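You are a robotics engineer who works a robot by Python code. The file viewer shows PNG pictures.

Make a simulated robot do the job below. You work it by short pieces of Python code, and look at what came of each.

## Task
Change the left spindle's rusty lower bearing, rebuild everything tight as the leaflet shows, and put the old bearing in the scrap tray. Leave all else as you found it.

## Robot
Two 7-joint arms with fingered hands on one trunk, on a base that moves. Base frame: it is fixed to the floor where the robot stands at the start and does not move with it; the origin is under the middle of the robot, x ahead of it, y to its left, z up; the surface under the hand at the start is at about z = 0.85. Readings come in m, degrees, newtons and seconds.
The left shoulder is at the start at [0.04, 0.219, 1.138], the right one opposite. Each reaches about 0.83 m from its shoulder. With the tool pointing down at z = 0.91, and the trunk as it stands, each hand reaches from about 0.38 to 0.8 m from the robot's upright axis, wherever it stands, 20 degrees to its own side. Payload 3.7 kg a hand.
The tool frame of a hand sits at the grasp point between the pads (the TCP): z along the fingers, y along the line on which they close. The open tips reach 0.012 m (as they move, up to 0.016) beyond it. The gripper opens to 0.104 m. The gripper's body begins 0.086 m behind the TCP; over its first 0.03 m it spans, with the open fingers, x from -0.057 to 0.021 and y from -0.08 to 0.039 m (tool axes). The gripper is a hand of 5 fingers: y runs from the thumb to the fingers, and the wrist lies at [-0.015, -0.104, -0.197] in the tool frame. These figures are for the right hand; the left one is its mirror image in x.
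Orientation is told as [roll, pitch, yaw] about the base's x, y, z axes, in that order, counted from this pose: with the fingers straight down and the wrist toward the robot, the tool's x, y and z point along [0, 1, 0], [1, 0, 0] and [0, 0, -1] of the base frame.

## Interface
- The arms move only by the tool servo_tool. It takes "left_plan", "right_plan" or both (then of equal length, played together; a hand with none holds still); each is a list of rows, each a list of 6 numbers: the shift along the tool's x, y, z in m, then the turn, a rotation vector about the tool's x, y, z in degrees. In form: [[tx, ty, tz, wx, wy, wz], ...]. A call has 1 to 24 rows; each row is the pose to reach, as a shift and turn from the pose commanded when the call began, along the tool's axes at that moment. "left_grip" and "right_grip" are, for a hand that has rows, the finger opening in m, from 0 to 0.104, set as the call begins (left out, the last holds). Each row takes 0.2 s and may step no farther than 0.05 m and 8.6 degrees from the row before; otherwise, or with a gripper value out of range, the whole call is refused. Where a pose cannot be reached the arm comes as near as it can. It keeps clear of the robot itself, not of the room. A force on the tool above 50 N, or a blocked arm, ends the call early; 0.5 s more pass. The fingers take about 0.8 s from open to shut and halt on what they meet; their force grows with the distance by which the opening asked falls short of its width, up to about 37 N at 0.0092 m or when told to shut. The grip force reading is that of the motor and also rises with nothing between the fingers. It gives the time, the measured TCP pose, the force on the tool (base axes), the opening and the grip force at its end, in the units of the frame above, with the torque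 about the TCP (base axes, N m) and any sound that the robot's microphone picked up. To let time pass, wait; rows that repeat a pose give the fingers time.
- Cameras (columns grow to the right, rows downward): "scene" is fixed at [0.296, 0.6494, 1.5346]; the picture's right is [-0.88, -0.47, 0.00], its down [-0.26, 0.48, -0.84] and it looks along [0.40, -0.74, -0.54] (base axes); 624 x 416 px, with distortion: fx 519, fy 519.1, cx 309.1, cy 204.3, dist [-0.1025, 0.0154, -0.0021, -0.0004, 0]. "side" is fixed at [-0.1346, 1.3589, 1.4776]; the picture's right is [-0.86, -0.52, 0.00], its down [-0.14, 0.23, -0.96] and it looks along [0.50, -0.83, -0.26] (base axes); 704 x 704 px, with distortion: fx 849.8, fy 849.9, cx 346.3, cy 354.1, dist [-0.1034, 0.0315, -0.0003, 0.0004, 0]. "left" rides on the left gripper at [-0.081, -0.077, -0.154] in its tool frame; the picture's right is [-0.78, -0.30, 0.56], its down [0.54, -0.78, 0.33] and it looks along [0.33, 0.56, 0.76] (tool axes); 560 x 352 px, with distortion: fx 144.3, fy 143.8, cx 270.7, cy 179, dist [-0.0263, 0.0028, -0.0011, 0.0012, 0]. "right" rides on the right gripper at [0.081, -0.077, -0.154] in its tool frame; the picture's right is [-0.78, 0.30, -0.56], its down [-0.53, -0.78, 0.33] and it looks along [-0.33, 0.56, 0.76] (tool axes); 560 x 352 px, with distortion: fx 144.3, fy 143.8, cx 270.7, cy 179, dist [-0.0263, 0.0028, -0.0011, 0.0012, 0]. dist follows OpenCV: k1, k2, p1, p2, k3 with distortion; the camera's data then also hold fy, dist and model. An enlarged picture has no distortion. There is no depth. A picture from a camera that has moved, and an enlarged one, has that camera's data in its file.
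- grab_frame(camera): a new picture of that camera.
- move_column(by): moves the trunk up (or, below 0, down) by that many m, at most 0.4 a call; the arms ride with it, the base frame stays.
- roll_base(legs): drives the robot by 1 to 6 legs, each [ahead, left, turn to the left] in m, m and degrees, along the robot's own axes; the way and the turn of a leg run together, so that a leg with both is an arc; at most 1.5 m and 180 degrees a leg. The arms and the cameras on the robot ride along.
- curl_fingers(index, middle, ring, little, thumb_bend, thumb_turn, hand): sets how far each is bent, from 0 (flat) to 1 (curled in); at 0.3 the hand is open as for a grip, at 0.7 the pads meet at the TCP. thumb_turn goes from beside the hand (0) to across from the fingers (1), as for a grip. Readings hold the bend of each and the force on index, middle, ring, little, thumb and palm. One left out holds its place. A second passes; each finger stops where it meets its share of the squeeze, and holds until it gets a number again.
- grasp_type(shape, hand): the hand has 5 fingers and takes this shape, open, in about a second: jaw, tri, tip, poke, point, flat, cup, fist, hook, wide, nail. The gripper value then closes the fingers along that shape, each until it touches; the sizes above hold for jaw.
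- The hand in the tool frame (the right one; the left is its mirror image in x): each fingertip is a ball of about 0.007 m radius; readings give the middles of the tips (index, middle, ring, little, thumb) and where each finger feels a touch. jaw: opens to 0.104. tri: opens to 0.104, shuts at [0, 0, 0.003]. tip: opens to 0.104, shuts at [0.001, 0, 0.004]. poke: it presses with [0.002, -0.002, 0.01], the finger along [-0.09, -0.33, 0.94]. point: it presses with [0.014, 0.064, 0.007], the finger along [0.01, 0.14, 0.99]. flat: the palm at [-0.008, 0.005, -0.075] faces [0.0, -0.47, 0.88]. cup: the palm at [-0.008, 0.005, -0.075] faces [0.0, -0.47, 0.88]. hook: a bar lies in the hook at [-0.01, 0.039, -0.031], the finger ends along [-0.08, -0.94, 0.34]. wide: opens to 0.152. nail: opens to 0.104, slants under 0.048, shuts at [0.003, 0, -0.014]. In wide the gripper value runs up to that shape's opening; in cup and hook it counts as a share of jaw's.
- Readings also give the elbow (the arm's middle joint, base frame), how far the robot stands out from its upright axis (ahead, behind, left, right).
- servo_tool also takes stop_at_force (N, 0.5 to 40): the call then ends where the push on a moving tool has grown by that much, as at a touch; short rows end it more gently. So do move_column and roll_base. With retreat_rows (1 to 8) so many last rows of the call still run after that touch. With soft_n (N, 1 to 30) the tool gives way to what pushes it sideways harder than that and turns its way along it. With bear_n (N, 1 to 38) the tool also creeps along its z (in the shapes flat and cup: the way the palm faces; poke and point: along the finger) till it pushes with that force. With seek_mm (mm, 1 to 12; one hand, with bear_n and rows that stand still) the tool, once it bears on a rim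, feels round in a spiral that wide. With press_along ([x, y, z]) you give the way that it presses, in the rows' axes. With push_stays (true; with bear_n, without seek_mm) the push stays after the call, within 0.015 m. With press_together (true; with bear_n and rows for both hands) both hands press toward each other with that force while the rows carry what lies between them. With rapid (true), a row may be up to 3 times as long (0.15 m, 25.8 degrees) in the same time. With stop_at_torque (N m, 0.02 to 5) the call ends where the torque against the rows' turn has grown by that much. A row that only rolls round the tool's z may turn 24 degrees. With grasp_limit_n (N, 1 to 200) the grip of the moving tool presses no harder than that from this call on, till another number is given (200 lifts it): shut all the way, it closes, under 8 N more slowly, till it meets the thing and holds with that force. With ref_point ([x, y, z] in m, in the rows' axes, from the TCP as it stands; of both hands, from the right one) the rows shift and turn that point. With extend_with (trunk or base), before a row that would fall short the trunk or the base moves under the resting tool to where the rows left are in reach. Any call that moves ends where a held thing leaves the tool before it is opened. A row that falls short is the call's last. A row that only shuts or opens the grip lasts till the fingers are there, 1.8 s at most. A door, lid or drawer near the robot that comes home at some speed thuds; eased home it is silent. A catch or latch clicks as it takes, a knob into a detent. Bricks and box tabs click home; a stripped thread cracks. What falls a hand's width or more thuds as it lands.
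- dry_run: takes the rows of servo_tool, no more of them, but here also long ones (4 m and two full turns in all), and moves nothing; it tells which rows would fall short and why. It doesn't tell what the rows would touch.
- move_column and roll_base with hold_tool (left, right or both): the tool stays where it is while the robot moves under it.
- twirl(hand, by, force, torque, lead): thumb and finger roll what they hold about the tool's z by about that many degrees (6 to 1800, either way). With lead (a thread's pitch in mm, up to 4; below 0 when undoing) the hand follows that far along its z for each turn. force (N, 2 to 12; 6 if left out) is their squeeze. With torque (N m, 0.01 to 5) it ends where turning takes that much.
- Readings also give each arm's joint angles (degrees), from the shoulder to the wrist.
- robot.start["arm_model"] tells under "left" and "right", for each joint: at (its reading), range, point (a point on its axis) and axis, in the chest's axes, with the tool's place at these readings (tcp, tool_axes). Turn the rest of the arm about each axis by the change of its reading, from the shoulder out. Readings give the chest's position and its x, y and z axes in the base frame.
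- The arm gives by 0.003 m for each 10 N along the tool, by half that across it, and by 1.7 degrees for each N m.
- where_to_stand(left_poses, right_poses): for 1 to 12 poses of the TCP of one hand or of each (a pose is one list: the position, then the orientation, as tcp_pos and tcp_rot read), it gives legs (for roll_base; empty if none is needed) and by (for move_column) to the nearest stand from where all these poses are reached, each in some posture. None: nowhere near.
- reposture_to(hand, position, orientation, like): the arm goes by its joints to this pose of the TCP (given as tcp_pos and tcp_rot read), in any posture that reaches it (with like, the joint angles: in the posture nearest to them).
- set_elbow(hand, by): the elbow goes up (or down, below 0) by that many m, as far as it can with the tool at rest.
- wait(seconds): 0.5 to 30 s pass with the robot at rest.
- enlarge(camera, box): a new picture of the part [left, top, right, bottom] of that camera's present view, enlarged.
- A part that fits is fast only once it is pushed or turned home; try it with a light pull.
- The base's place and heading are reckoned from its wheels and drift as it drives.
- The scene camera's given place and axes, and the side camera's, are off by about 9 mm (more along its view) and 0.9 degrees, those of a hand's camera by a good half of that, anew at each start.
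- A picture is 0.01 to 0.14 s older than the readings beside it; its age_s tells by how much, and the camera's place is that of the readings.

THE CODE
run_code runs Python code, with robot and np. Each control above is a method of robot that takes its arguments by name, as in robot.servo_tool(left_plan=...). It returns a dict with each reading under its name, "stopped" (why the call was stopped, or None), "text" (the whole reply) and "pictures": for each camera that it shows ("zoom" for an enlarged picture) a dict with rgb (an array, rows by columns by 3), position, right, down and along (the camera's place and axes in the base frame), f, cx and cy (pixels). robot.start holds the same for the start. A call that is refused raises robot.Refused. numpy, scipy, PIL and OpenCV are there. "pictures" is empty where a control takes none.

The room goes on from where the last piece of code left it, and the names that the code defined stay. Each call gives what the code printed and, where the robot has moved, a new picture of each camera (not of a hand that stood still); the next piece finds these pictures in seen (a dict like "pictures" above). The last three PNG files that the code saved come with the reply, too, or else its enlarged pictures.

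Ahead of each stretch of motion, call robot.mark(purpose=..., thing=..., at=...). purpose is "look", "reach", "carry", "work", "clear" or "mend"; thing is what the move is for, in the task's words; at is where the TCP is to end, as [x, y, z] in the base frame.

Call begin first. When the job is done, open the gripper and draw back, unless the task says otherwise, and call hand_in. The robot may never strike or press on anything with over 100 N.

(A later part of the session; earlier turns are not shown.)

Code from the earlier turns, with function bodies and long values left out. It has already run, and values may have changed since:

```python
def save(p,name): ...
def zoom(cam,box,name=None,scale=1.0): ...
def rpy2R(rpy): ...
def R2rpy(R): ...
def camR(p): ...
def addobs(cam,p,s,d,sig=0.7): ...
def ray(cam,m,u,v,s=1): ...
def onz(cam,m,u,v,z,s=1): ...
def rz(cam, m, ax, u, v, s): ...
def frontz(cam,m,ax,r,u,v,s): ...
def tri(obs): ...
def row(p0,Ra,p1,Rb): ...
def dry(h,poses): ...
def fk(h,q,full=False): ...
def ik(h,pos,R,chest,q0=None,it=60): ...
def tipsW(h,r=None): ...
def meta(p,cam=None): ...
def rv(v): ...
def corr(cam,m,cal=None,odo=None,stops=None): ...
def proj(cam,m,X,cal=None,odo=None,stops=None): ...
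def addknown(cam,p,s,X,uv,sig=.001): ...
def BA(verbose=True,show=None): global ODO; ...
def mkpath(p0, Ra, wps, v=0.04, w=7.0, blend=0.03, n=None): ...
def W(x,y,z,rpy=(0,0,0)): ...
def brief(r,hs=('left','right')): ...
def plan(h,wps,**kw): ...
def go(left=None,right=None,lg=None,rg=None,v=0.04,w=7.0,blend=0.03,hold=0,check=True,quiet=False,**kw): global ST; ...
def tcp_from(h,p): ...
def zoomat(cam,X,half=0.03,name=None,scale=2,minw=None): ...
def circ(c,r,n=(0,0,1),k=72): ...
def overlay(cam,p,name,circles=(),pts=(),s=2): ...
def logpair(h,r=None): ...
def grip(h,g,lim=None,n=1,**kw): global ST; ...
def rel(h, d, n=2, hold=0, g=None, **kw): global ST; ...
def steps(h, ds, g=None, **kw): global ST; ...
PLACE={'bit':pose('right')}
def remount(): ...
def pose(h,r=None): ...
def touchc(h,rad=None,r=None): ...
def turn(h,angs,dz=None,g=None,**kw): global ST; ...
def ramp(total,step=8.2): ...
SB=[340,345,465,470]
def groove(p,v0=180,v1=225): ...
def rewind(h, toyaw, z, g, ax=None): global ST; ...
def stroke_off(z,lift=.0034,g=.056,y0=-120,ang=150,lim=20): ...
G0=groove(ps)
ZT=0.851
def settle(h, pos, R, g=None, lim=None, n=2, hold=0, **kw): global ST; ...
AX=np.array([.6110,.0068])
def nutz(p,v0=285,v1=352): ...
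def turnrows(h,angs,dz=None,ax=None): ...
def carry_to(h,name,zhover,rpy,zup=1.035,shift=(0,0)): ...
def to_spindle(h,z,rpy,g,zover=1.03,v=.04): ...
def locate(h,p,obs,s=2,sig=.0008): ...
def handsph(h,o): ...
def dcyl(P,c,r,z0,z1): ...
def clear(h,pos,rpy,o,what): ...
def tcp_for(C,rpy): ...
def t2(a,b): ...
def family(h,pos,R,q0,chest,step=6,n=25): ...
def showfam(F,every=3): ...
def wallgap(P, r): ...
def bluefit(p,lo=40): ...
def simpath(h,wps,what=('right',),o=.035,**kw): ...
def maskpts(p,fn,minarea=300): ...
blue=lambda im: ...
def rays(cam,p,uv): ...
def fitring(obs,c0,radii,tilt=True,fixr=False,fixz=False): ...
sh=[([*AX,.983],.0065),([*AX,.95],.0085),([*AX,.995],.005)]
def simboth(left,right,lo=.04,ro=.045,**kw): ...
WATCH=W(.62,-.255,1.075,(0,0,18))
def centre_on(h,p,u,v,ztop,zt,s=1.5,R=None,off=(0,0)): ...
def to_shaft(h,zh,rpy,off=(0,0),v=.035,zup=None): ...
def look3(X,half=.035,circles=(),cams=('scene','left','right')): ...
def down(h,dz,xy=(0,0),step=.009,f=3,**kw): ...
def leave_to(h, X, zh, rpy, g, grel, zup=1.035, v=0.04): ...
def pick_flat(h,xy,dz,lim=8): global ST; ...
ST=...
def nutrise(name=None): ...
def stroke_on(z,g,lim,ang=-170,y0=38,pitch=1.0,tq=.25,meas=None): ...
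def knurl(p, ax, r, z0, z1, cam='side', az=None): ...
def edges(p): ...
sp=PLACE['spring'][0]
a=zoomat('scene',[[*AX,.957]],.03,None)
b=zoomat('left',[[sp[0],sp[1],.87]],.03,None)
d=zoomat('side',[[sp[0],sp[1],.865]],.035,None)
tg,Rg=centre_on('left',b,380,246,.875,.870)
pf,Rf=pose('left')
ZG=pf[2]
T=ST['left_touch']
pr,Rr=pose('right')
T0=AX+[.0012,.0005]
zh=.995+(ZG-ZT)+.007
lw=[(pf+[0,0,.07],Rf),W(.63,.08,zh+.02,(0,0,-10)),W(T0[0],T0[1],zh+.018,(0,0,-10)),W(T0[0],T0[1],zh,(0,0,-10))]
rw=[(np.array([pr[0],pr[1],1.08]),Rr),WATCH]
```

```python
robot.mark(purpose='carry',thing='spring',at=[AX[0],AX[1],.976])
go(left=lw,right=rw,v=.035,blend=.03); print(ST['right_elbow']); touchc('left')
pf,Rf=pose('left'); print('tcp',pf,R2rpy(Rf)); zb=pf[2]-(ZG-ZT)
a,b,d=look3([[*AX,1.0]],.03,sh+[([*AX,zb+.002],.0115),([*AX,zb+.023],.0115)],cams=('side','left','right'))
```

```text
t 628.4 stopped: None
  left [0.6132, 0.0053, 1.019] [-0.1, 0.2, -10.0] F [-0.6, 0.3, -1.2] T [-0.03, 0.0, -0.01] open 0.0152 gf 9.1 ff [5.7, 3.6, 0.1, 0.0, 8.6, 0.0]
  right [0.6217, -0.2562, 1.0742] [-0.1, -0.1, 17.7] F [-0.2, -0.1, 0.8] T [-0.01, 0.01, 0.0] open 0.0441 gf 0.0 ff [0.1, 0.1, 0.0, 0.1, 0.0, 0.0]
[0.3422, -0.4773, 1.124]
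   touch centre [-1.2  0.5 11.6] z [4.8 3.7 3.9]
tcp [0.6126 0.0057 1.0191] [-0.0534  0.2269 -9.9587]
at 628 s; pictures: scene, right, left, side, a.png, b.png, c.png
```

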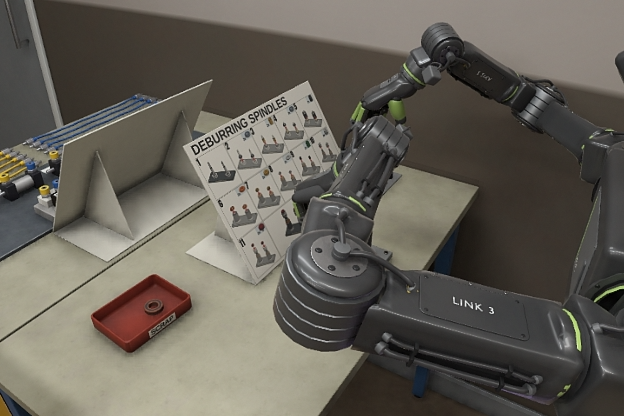

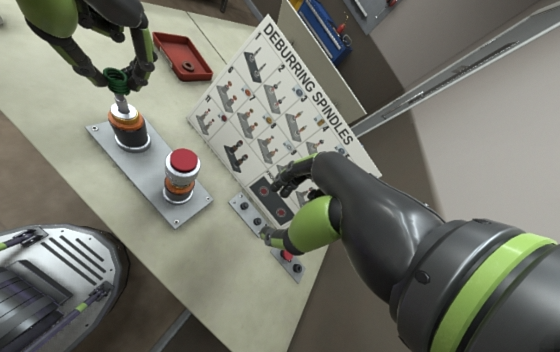

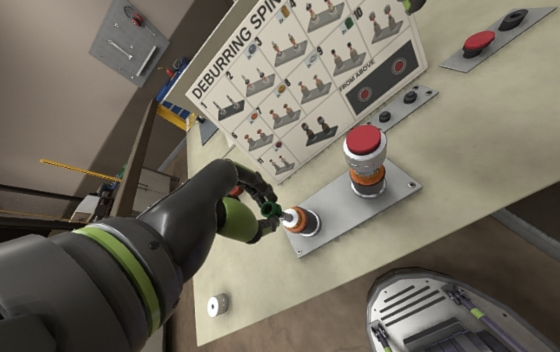

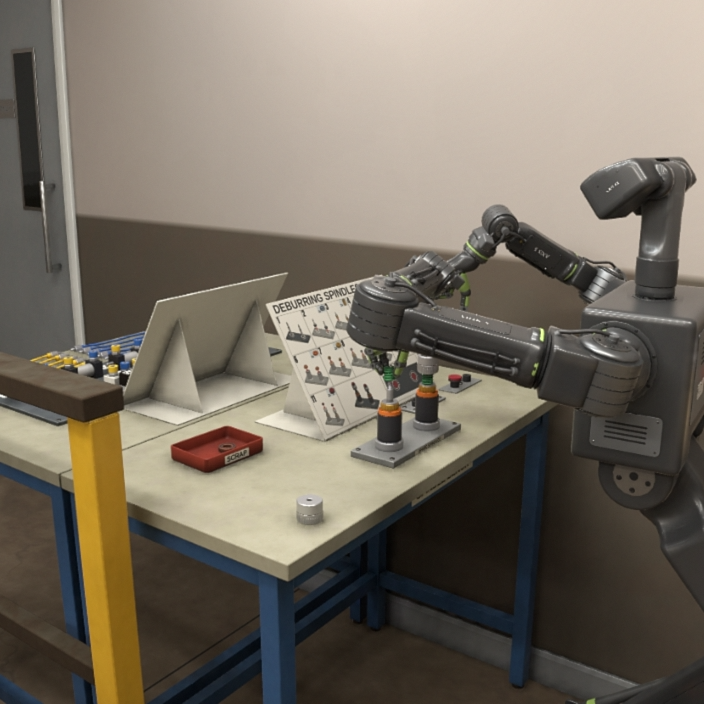

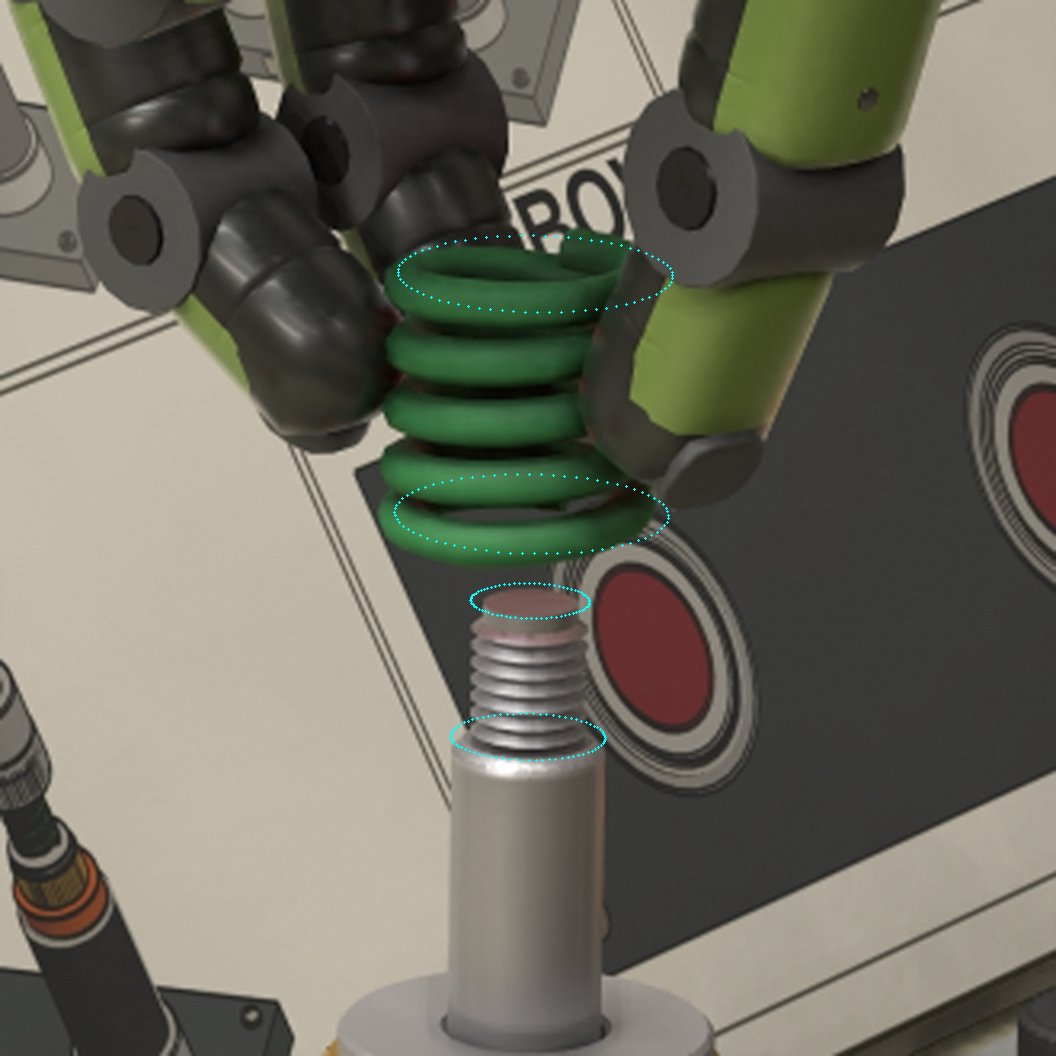

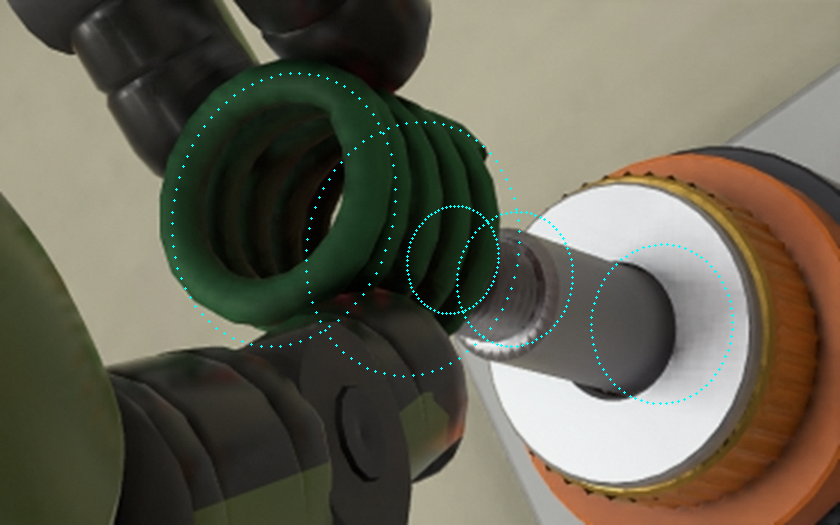

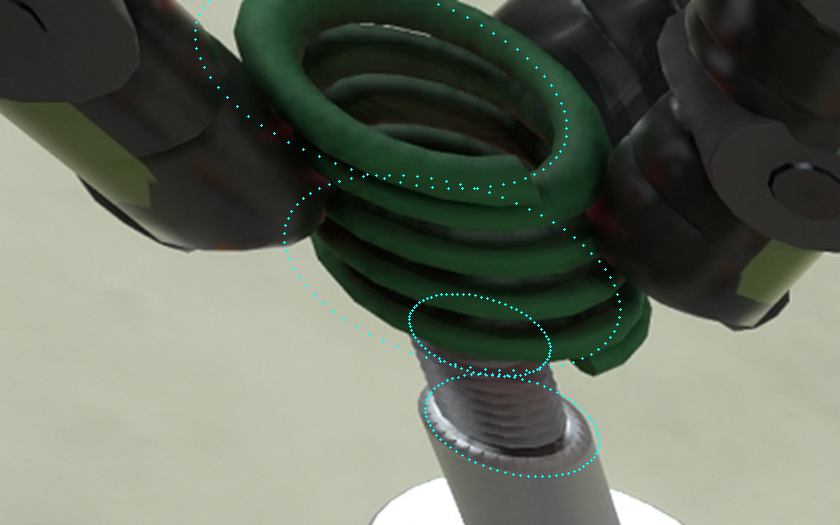

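```python
steps('left',[[-.0017,.0008,-.001]]+[[-.0021-z*.008,.001,-z] for z in(.005,.011,.017,.023,.031,.038,.042,.045,.048)],stop_at_force=3)
pf,Rf=pose('left'); print('tcp',pf,R2rpy(Rf))
a=zoom('side',SB,'a.png',1.5); d=zoomat('right',[[*AX,.97]],.03,'c.png',1.5)
```

```text
t 631.3 stopped: stopped in row 10 (left hand): the force on the tool changed by as much as was asked; the commanded pose now lies on the row's line, as far along as the tool got
  left [0.6109, 0.0068, 0.9763] [-0.1, 0.2, -10.0] F [0.3, 0.0, 0.9] T [0.02, 0.0, -0.01] open 0.0157 gf 8.5 ff [5.7, 3.1, 0.0, 0.1, 8.2, 0.0]
tcp [0.6107 0.007  0.9766] [ -0.12     0.2304 -10.0001]
at 631 s; pictures: scene, left, side, a.png, c.png
```

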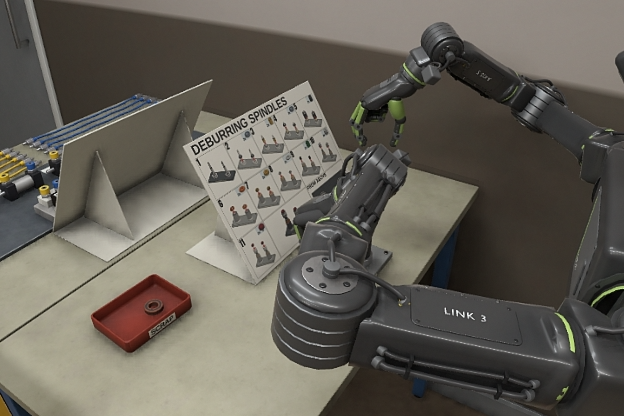

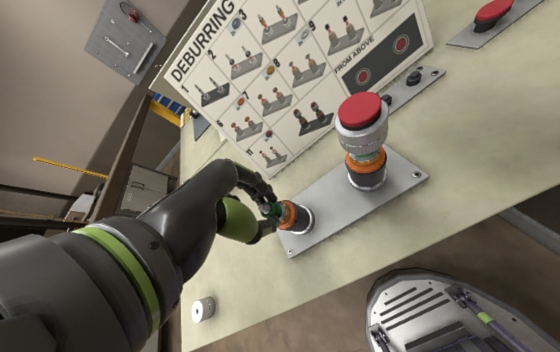

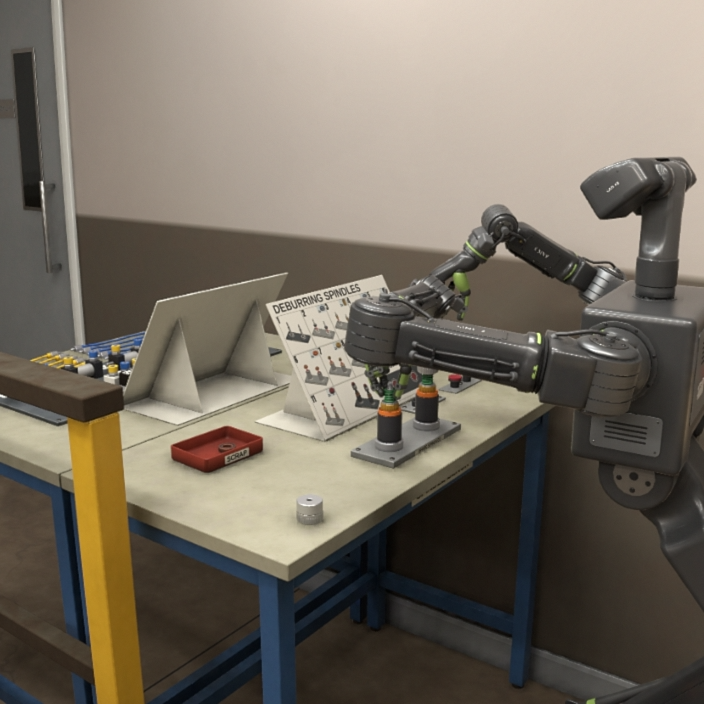

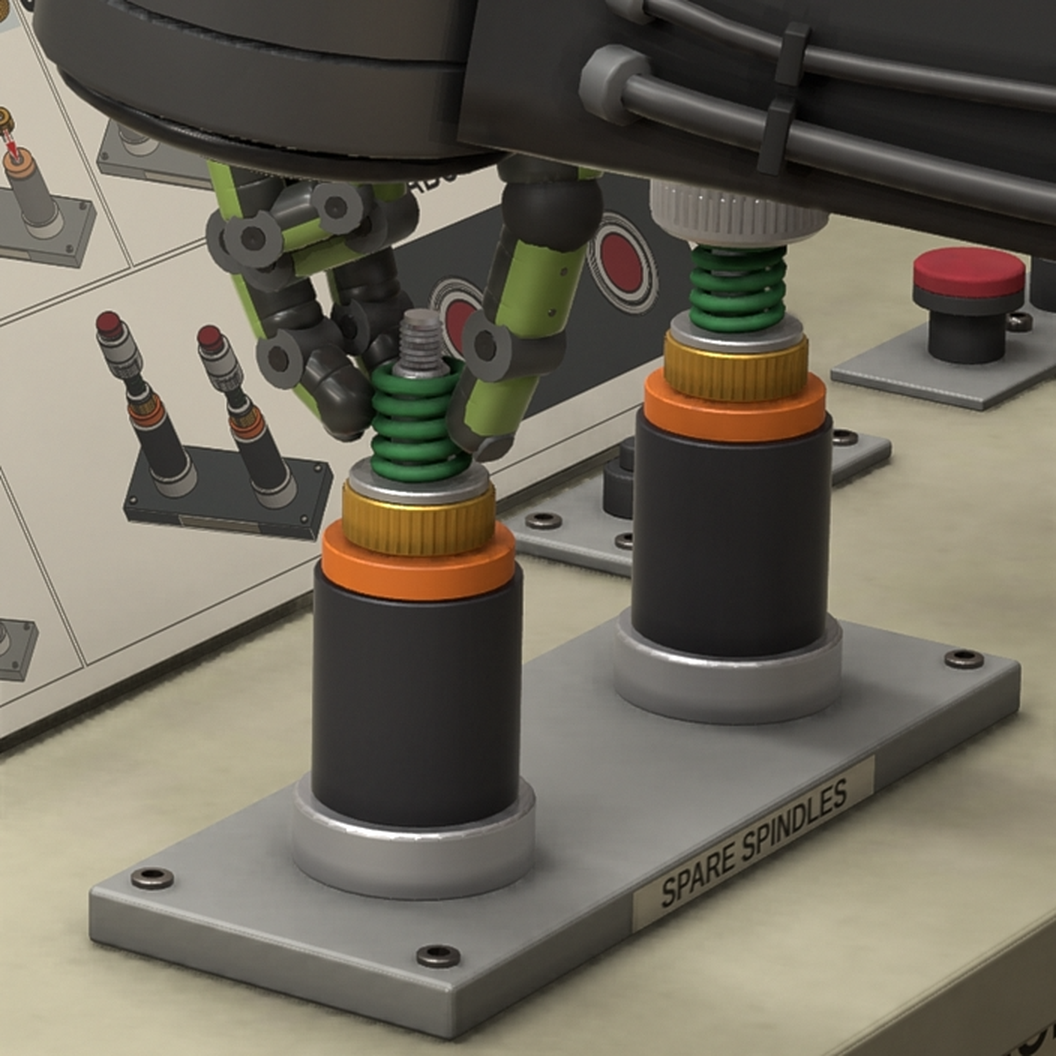

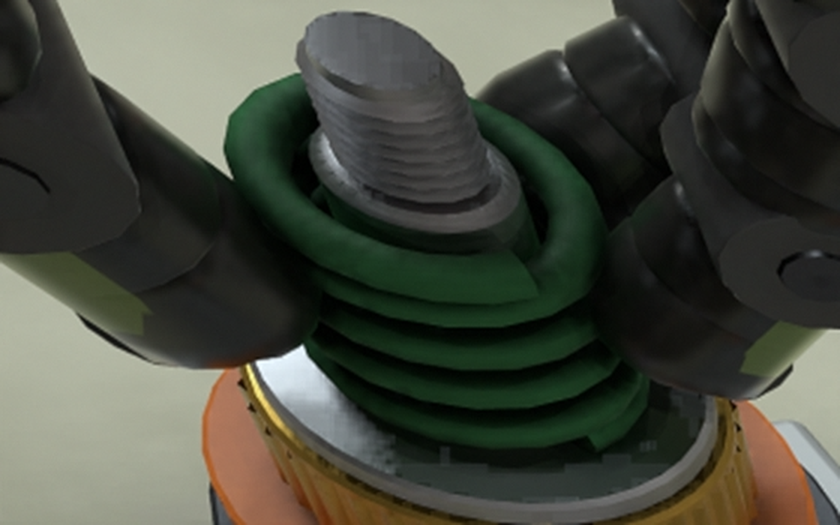

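```python
robot.mark(purpose='clear',thing='spring',at=[AX[0],AX[1],1.035])
grip('left',.04,n=1)
cp=PLACE['chuck'][0]
robot.mark(purpose='reach',thing='chuck',at=[float(cp[0]),float(cp[1]),.8765])
leave_to('left',cp,.879,(0,0,-5),.062,None)
pf,Rf=pose('left'); print('tcp',pf,R2rpy(Rf))
b=zoomat('left',[[cp[0],cp[1],.878]],.04,None); pc,Rc=tcp_from('left',b); overlay('left',b,'b.png',circles=[([pc[0],pc[1],.8855+pc[2]-pf[2]],.0205)],s=1.5)
a=zoomat('side',[[cp[0],cp[1],.87]],.04,None); overlay('side',a,'a.png',circles=[([pf[0],pf[1],.8855],.0205),([pf[0],pf[1],.851],.0213)],s=1)
```

```text
t 632.8 stopped: None
  left [0.6108, 0.0066, 0.9761] [0.0, 0.2, -10.1] F [0.27, -0.09, 0.38] T [-0.02, 0.03, -0.02] open 0.0401 gf 0.1 ff [0.0, 0.0, 0.0, 0.0, 0.0, 0.0]
   tips [-0.0087, 0.0277, 0.004] [0.0098, 0.0268, 0.0037] [0.0011, -0.0281, 0.0027]
t 636.7 stopped: None
  left [0.5817, 0.3259, 0.881] [0.0, -0.1, -5.1] F [1.4, -0.4, 0.0] T [-0.01, -0.01, 0.01] open 0.0612 gf 0.1 ff [0.0, 0.1, 0.0, 0.0, 0.0, 0.1]
tcp [0.5808 0.327  0.8816] [ 0.0207 -0.0827 -5.0912]
at 637 s; pictures: scene, left, side, b.png, a.png
```

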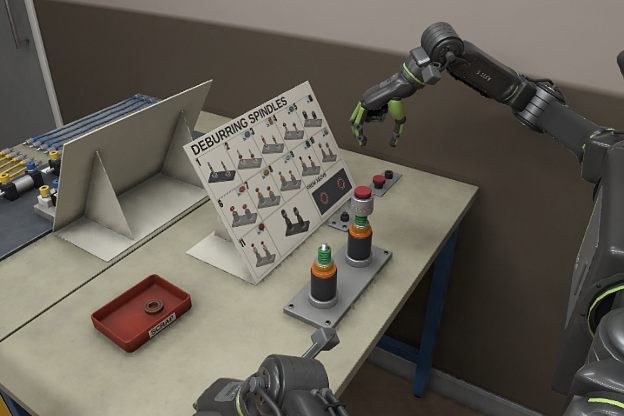

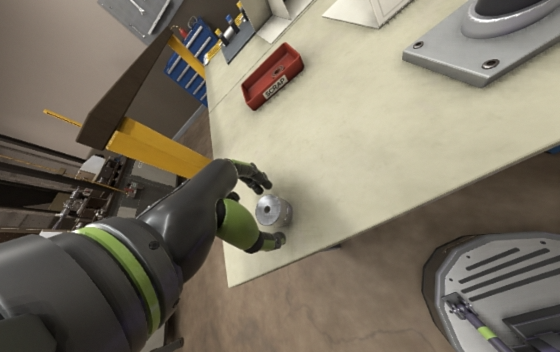

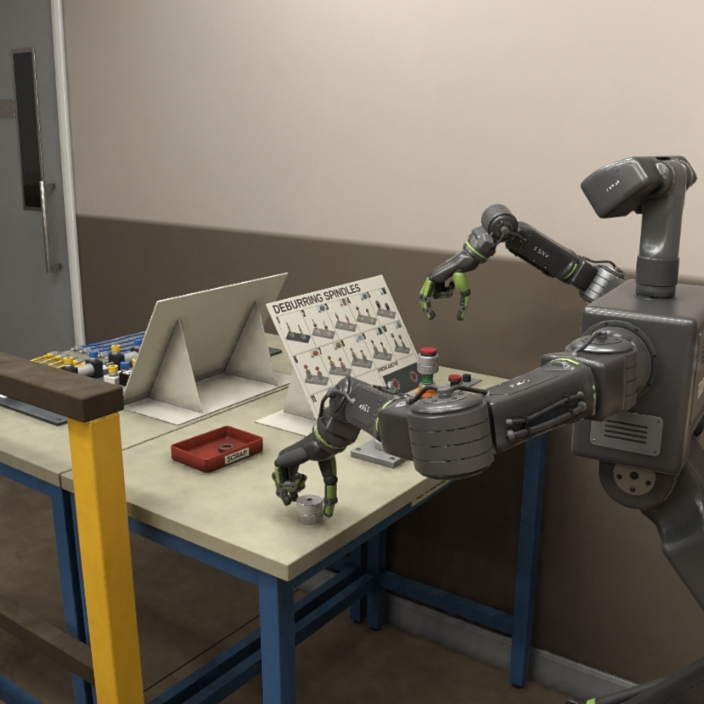

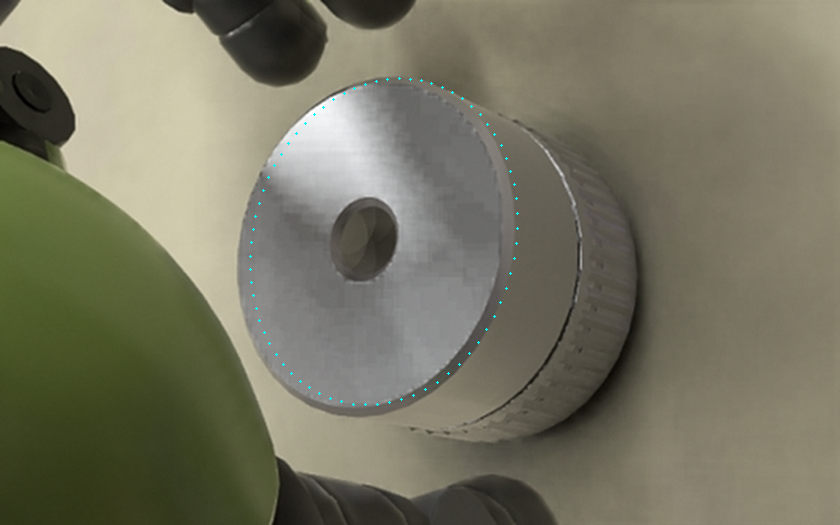

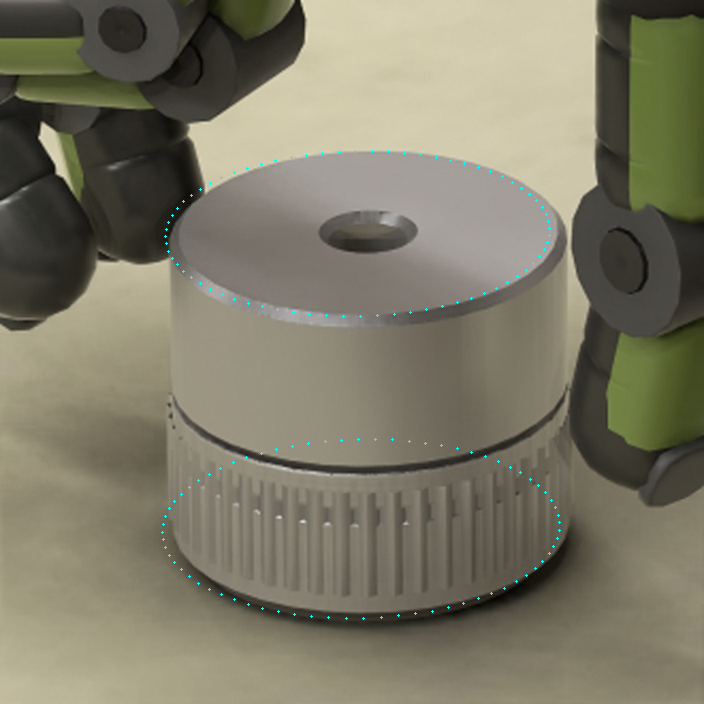

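```python
steps('left',[[-.0005,.0004,-.004],[-.0006,.0005,-.006]],g=.05)
grip('left',0.0,16,n=2); touchc('left'); pf,Rf=pose('left'); ZG=pf[2]; print(pf)
T=ST['left_touch']; assert T[0] and T[1] and T[4]
robot.mark(purpose='carry',thing='chuck',at=[AX[0],AX[1],1.014])
to_shaft('left',.995+(ZG-ZT)+.008,(0,0,35),off=(.0005,.001),v=.035,zup=.96)
pf,Rf=pose('left'); print('tcp',pf,R2rpy(Rf)); touchc('left'); zb=pf[2]-(ZG-ZT)
a,b,d=look3([[*AX,1.01]],.036,[([*AX,.995],.005),([*AX,.9572],.0157),([*AX,zb+.001],.0213),([*AX,zb+.0335],.0213)],cams=('side','left','right'))
```

```text
t 637.5 stopped: None
  left [0.5808, 0.3274, 0.8742] [0.0, -0.1, -5.1] F [-0.2, 0.1, 0.4] T [0.02, -0.02, 0.04] open 0.0489 gf 0.0 ff [0.0, 0.0, 0.0, 0.0, 0.0, 0.0]
t 639.0 stopped: None
  left [0.5808, 0.3272, 0.8738] [0.0, -0.1, -5.1] F [-0.35, -0.03, 0.2] T [0.03, 0.03, 0.01] open 0.0352 gf 16.5 ff [6.8, 7.2, 0.0, 0.0, 14.9, 0.1]
   tips [-0.0084, 0.0235, 0.0037] [0.009, 0.0239, 0.0035] [-0.0001, -0.0261, 0.0039]
   touch centre [-0.2  0.1 21.1] z [3.1 3.5 3. ]
[0.5798 0.3277 0.874 ]
t 642.8 stopped: None
  left [0.6104, 0.0072, 1.0252] [0.2, -0.1, 35.0] F [-0.2, 0.5, -3.4] T [0.02, -0.03, -0.01] open 0.0341 gf 16.2 ff [6.4, 6.7, 0.0, 0.1, 13.7, 0.0]
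tcp [0.6113 0.0075 1.025 ] [ 0.2432 -0.1011 35.0258]
   touch centre [-0.4  1.  20.7] z [4.2 3.8 3. ]
at 643 s; pictures: scene, left, side, a.png, b.png, c.png
```

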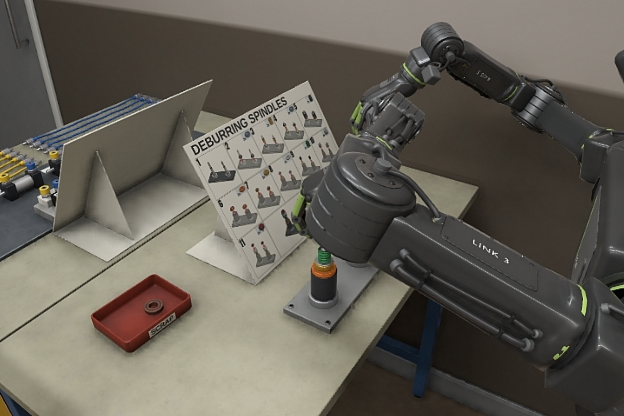

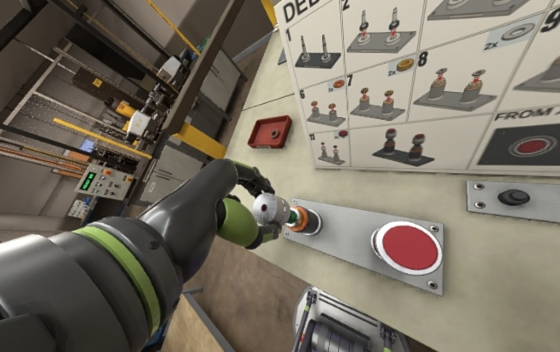

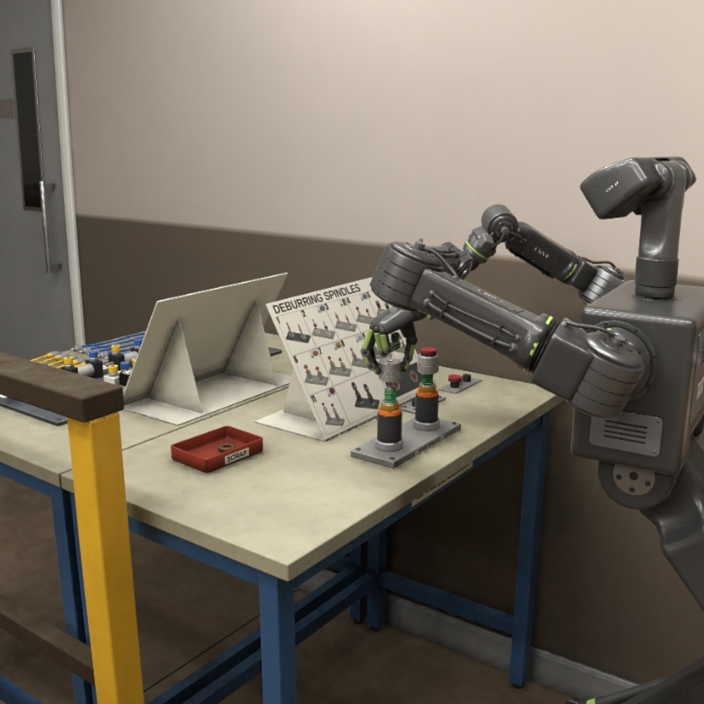

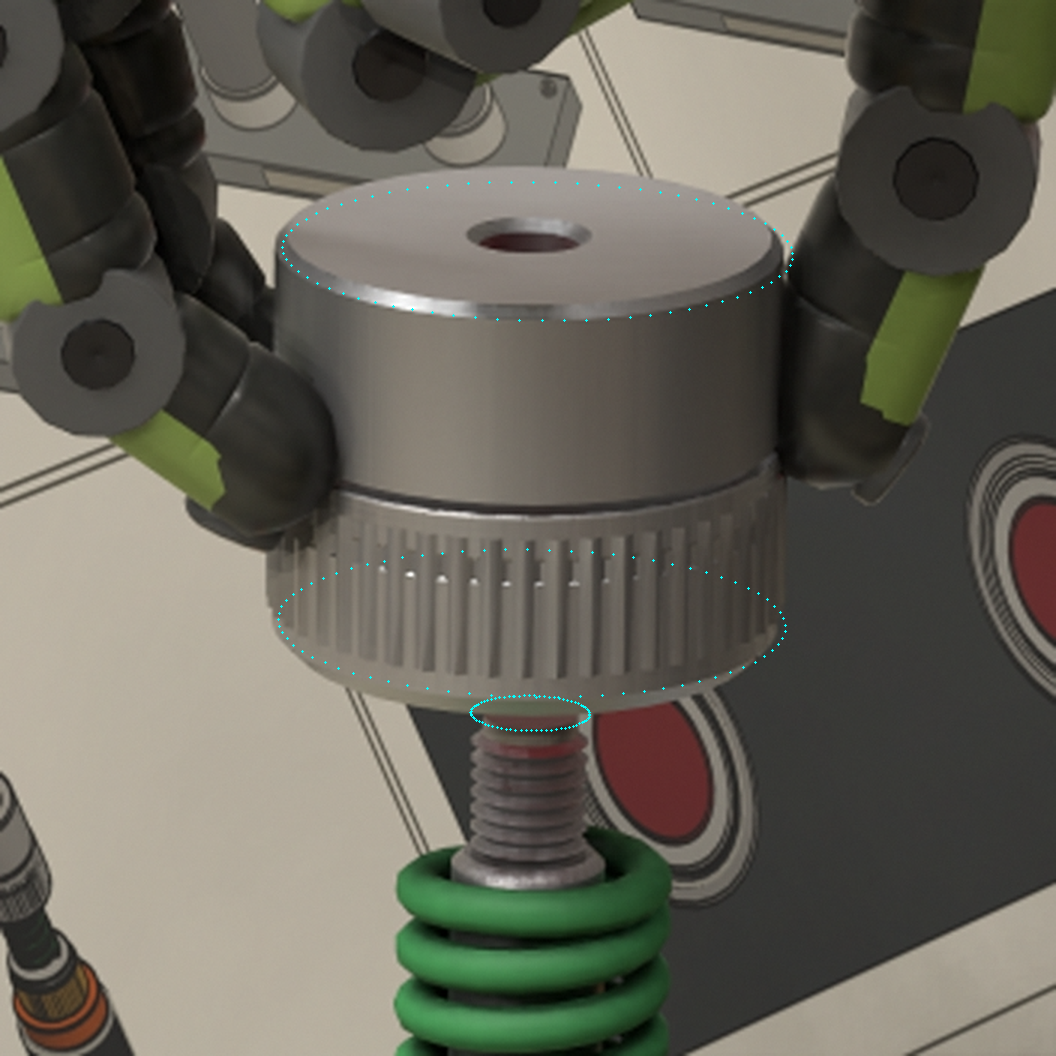

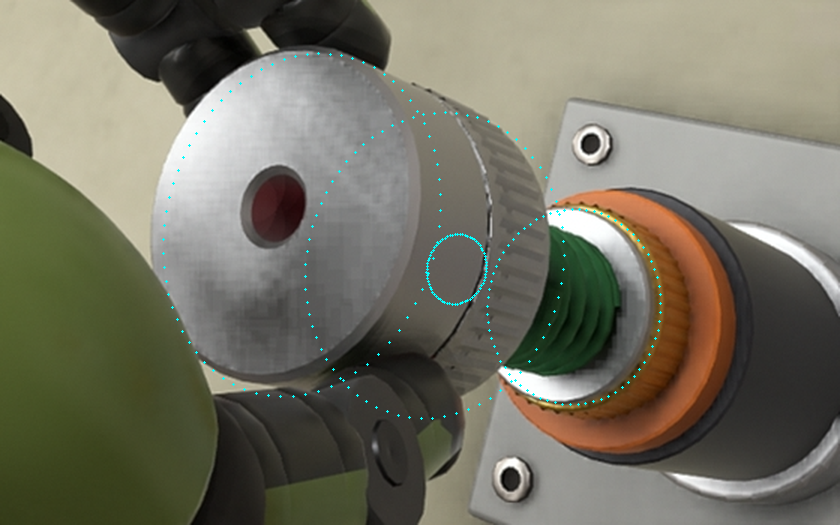

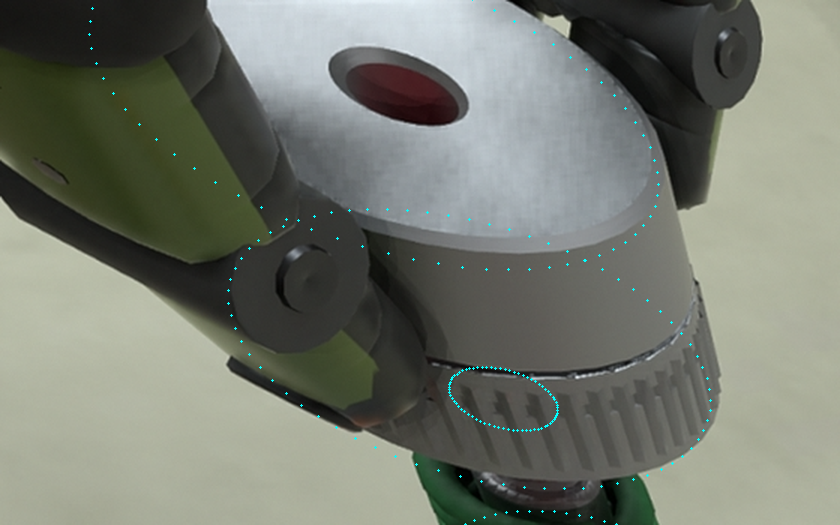

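```python
steps('left',[[0,-.0009,-z] for z in(.002,.005,.007,.009,.011,.013,.015,.017)],stop_at_force=6)
pf,Rf=pose('left'); print('tcp',pf,R2rpy(Rf)); touchc('left')
def chuckrise(name=None):
    p=zoom('side',SB,name,1.5); return round((groove(p,175,225)-G0)*1000,2)
print('rise',chuckrise('a.png')); d=zoomat('side',[[*AX,1.0]],.03,'b.png',1)
```

```text
t 645.0 stopped: stopped in row 8 (left hand): the force on the tool changed by as much as was asked; the commanded pose now lies on the row's line, as far along as the tool got
  left [0.6119, 0.0067, 1.0131] [0.3, -0.1, 35.2] F [-2.5, 0.5, -1.2] T [-0.06, 0.01, -0.01] open 0.0341 gf 15.9 ff [6.6, 7.5, 0.0, 0.0, 15.2, 0.0]
tcp [0.6116 0.0075 1.0134] [ 0.2909 -0.1219 35.1825]
   touch centre [-0.8 -0.3 20.4] z [2.5 4.3 3.5]
rise 5.85
at 645 s; pictures: scene, left, side, a.png, b.png
```

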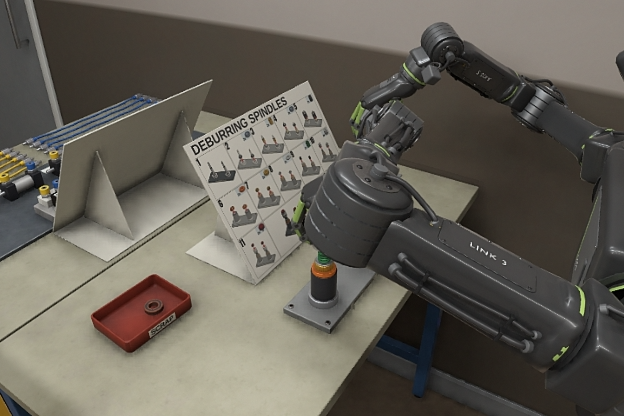

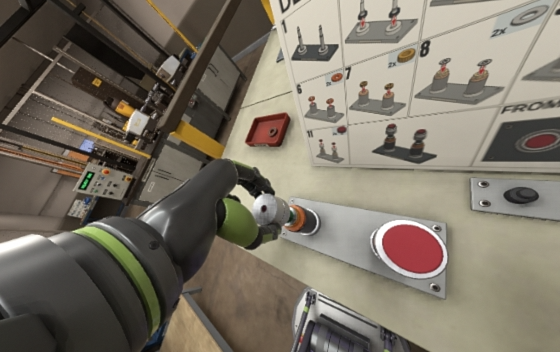

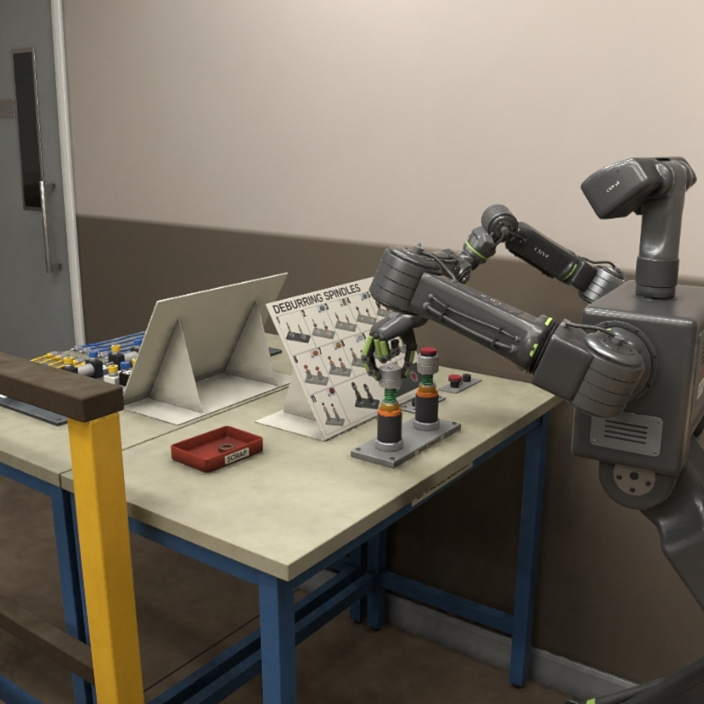

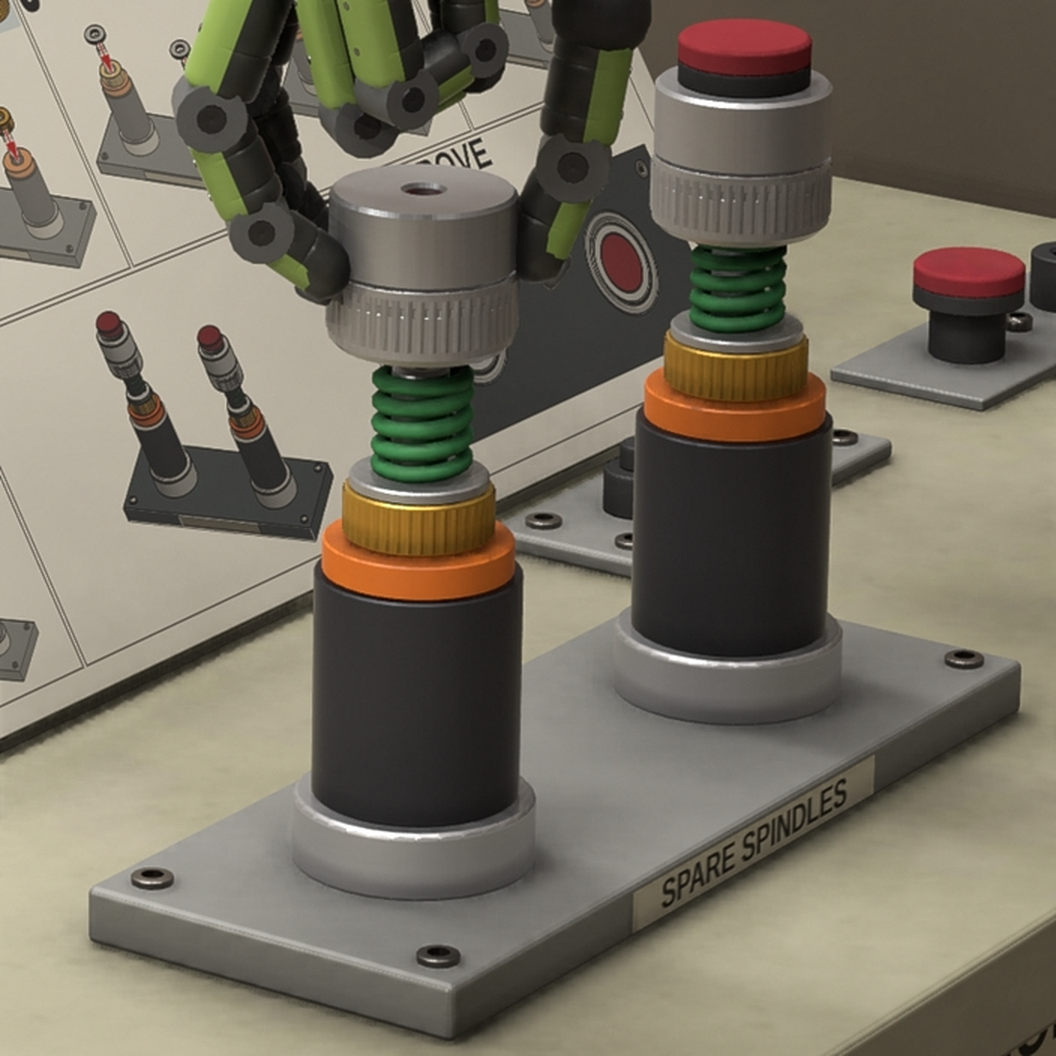

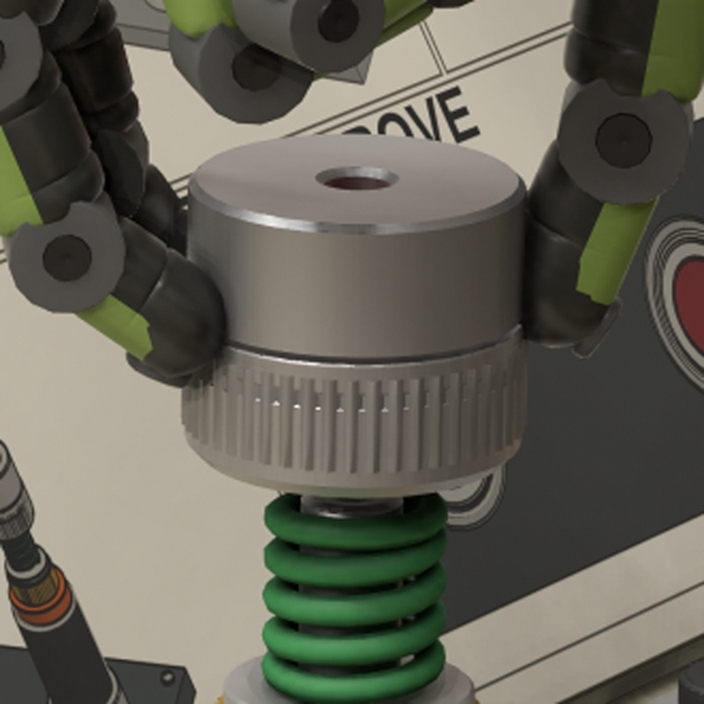

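```python
robot.mark(purpose='work',thing='chuck',at=[AX[0],AX[1],1.007])
r=turn('left',ramp(-168),bear_n=2,stop_at_torque=.22); touchc('left'); TOT=35.2-r['left_tcp_rot'][2]
pf,Rf=pose('left'); print('tcp',pf,R2rpy(Rf),TOT)
a,b,d=look3([[*AX,1.0]],.036,(),cams=('side','left','right'))
```

```text
t 649.8 stopped: None
  left [0.613, 0.0064, 1.0127] [0.6, -0.4, -132.6] F [-6.0, 2.7, -2.1] T [0.01, 0.04, 0.03] open 0.033 gf 16.2 ff [9.5, 8.9, 0.0, 0.1, 13.8, 0.0]
   touch centre [-3.1  0.8 20.8] z [4.6 3.5 2.7]
tcp [0.6122 0.0071 1.0137] [   0.5186   -0.3705 -132.5175] 167.8
at 650 s; pictures: scene, left, side, a.png, b.png, c.png
```

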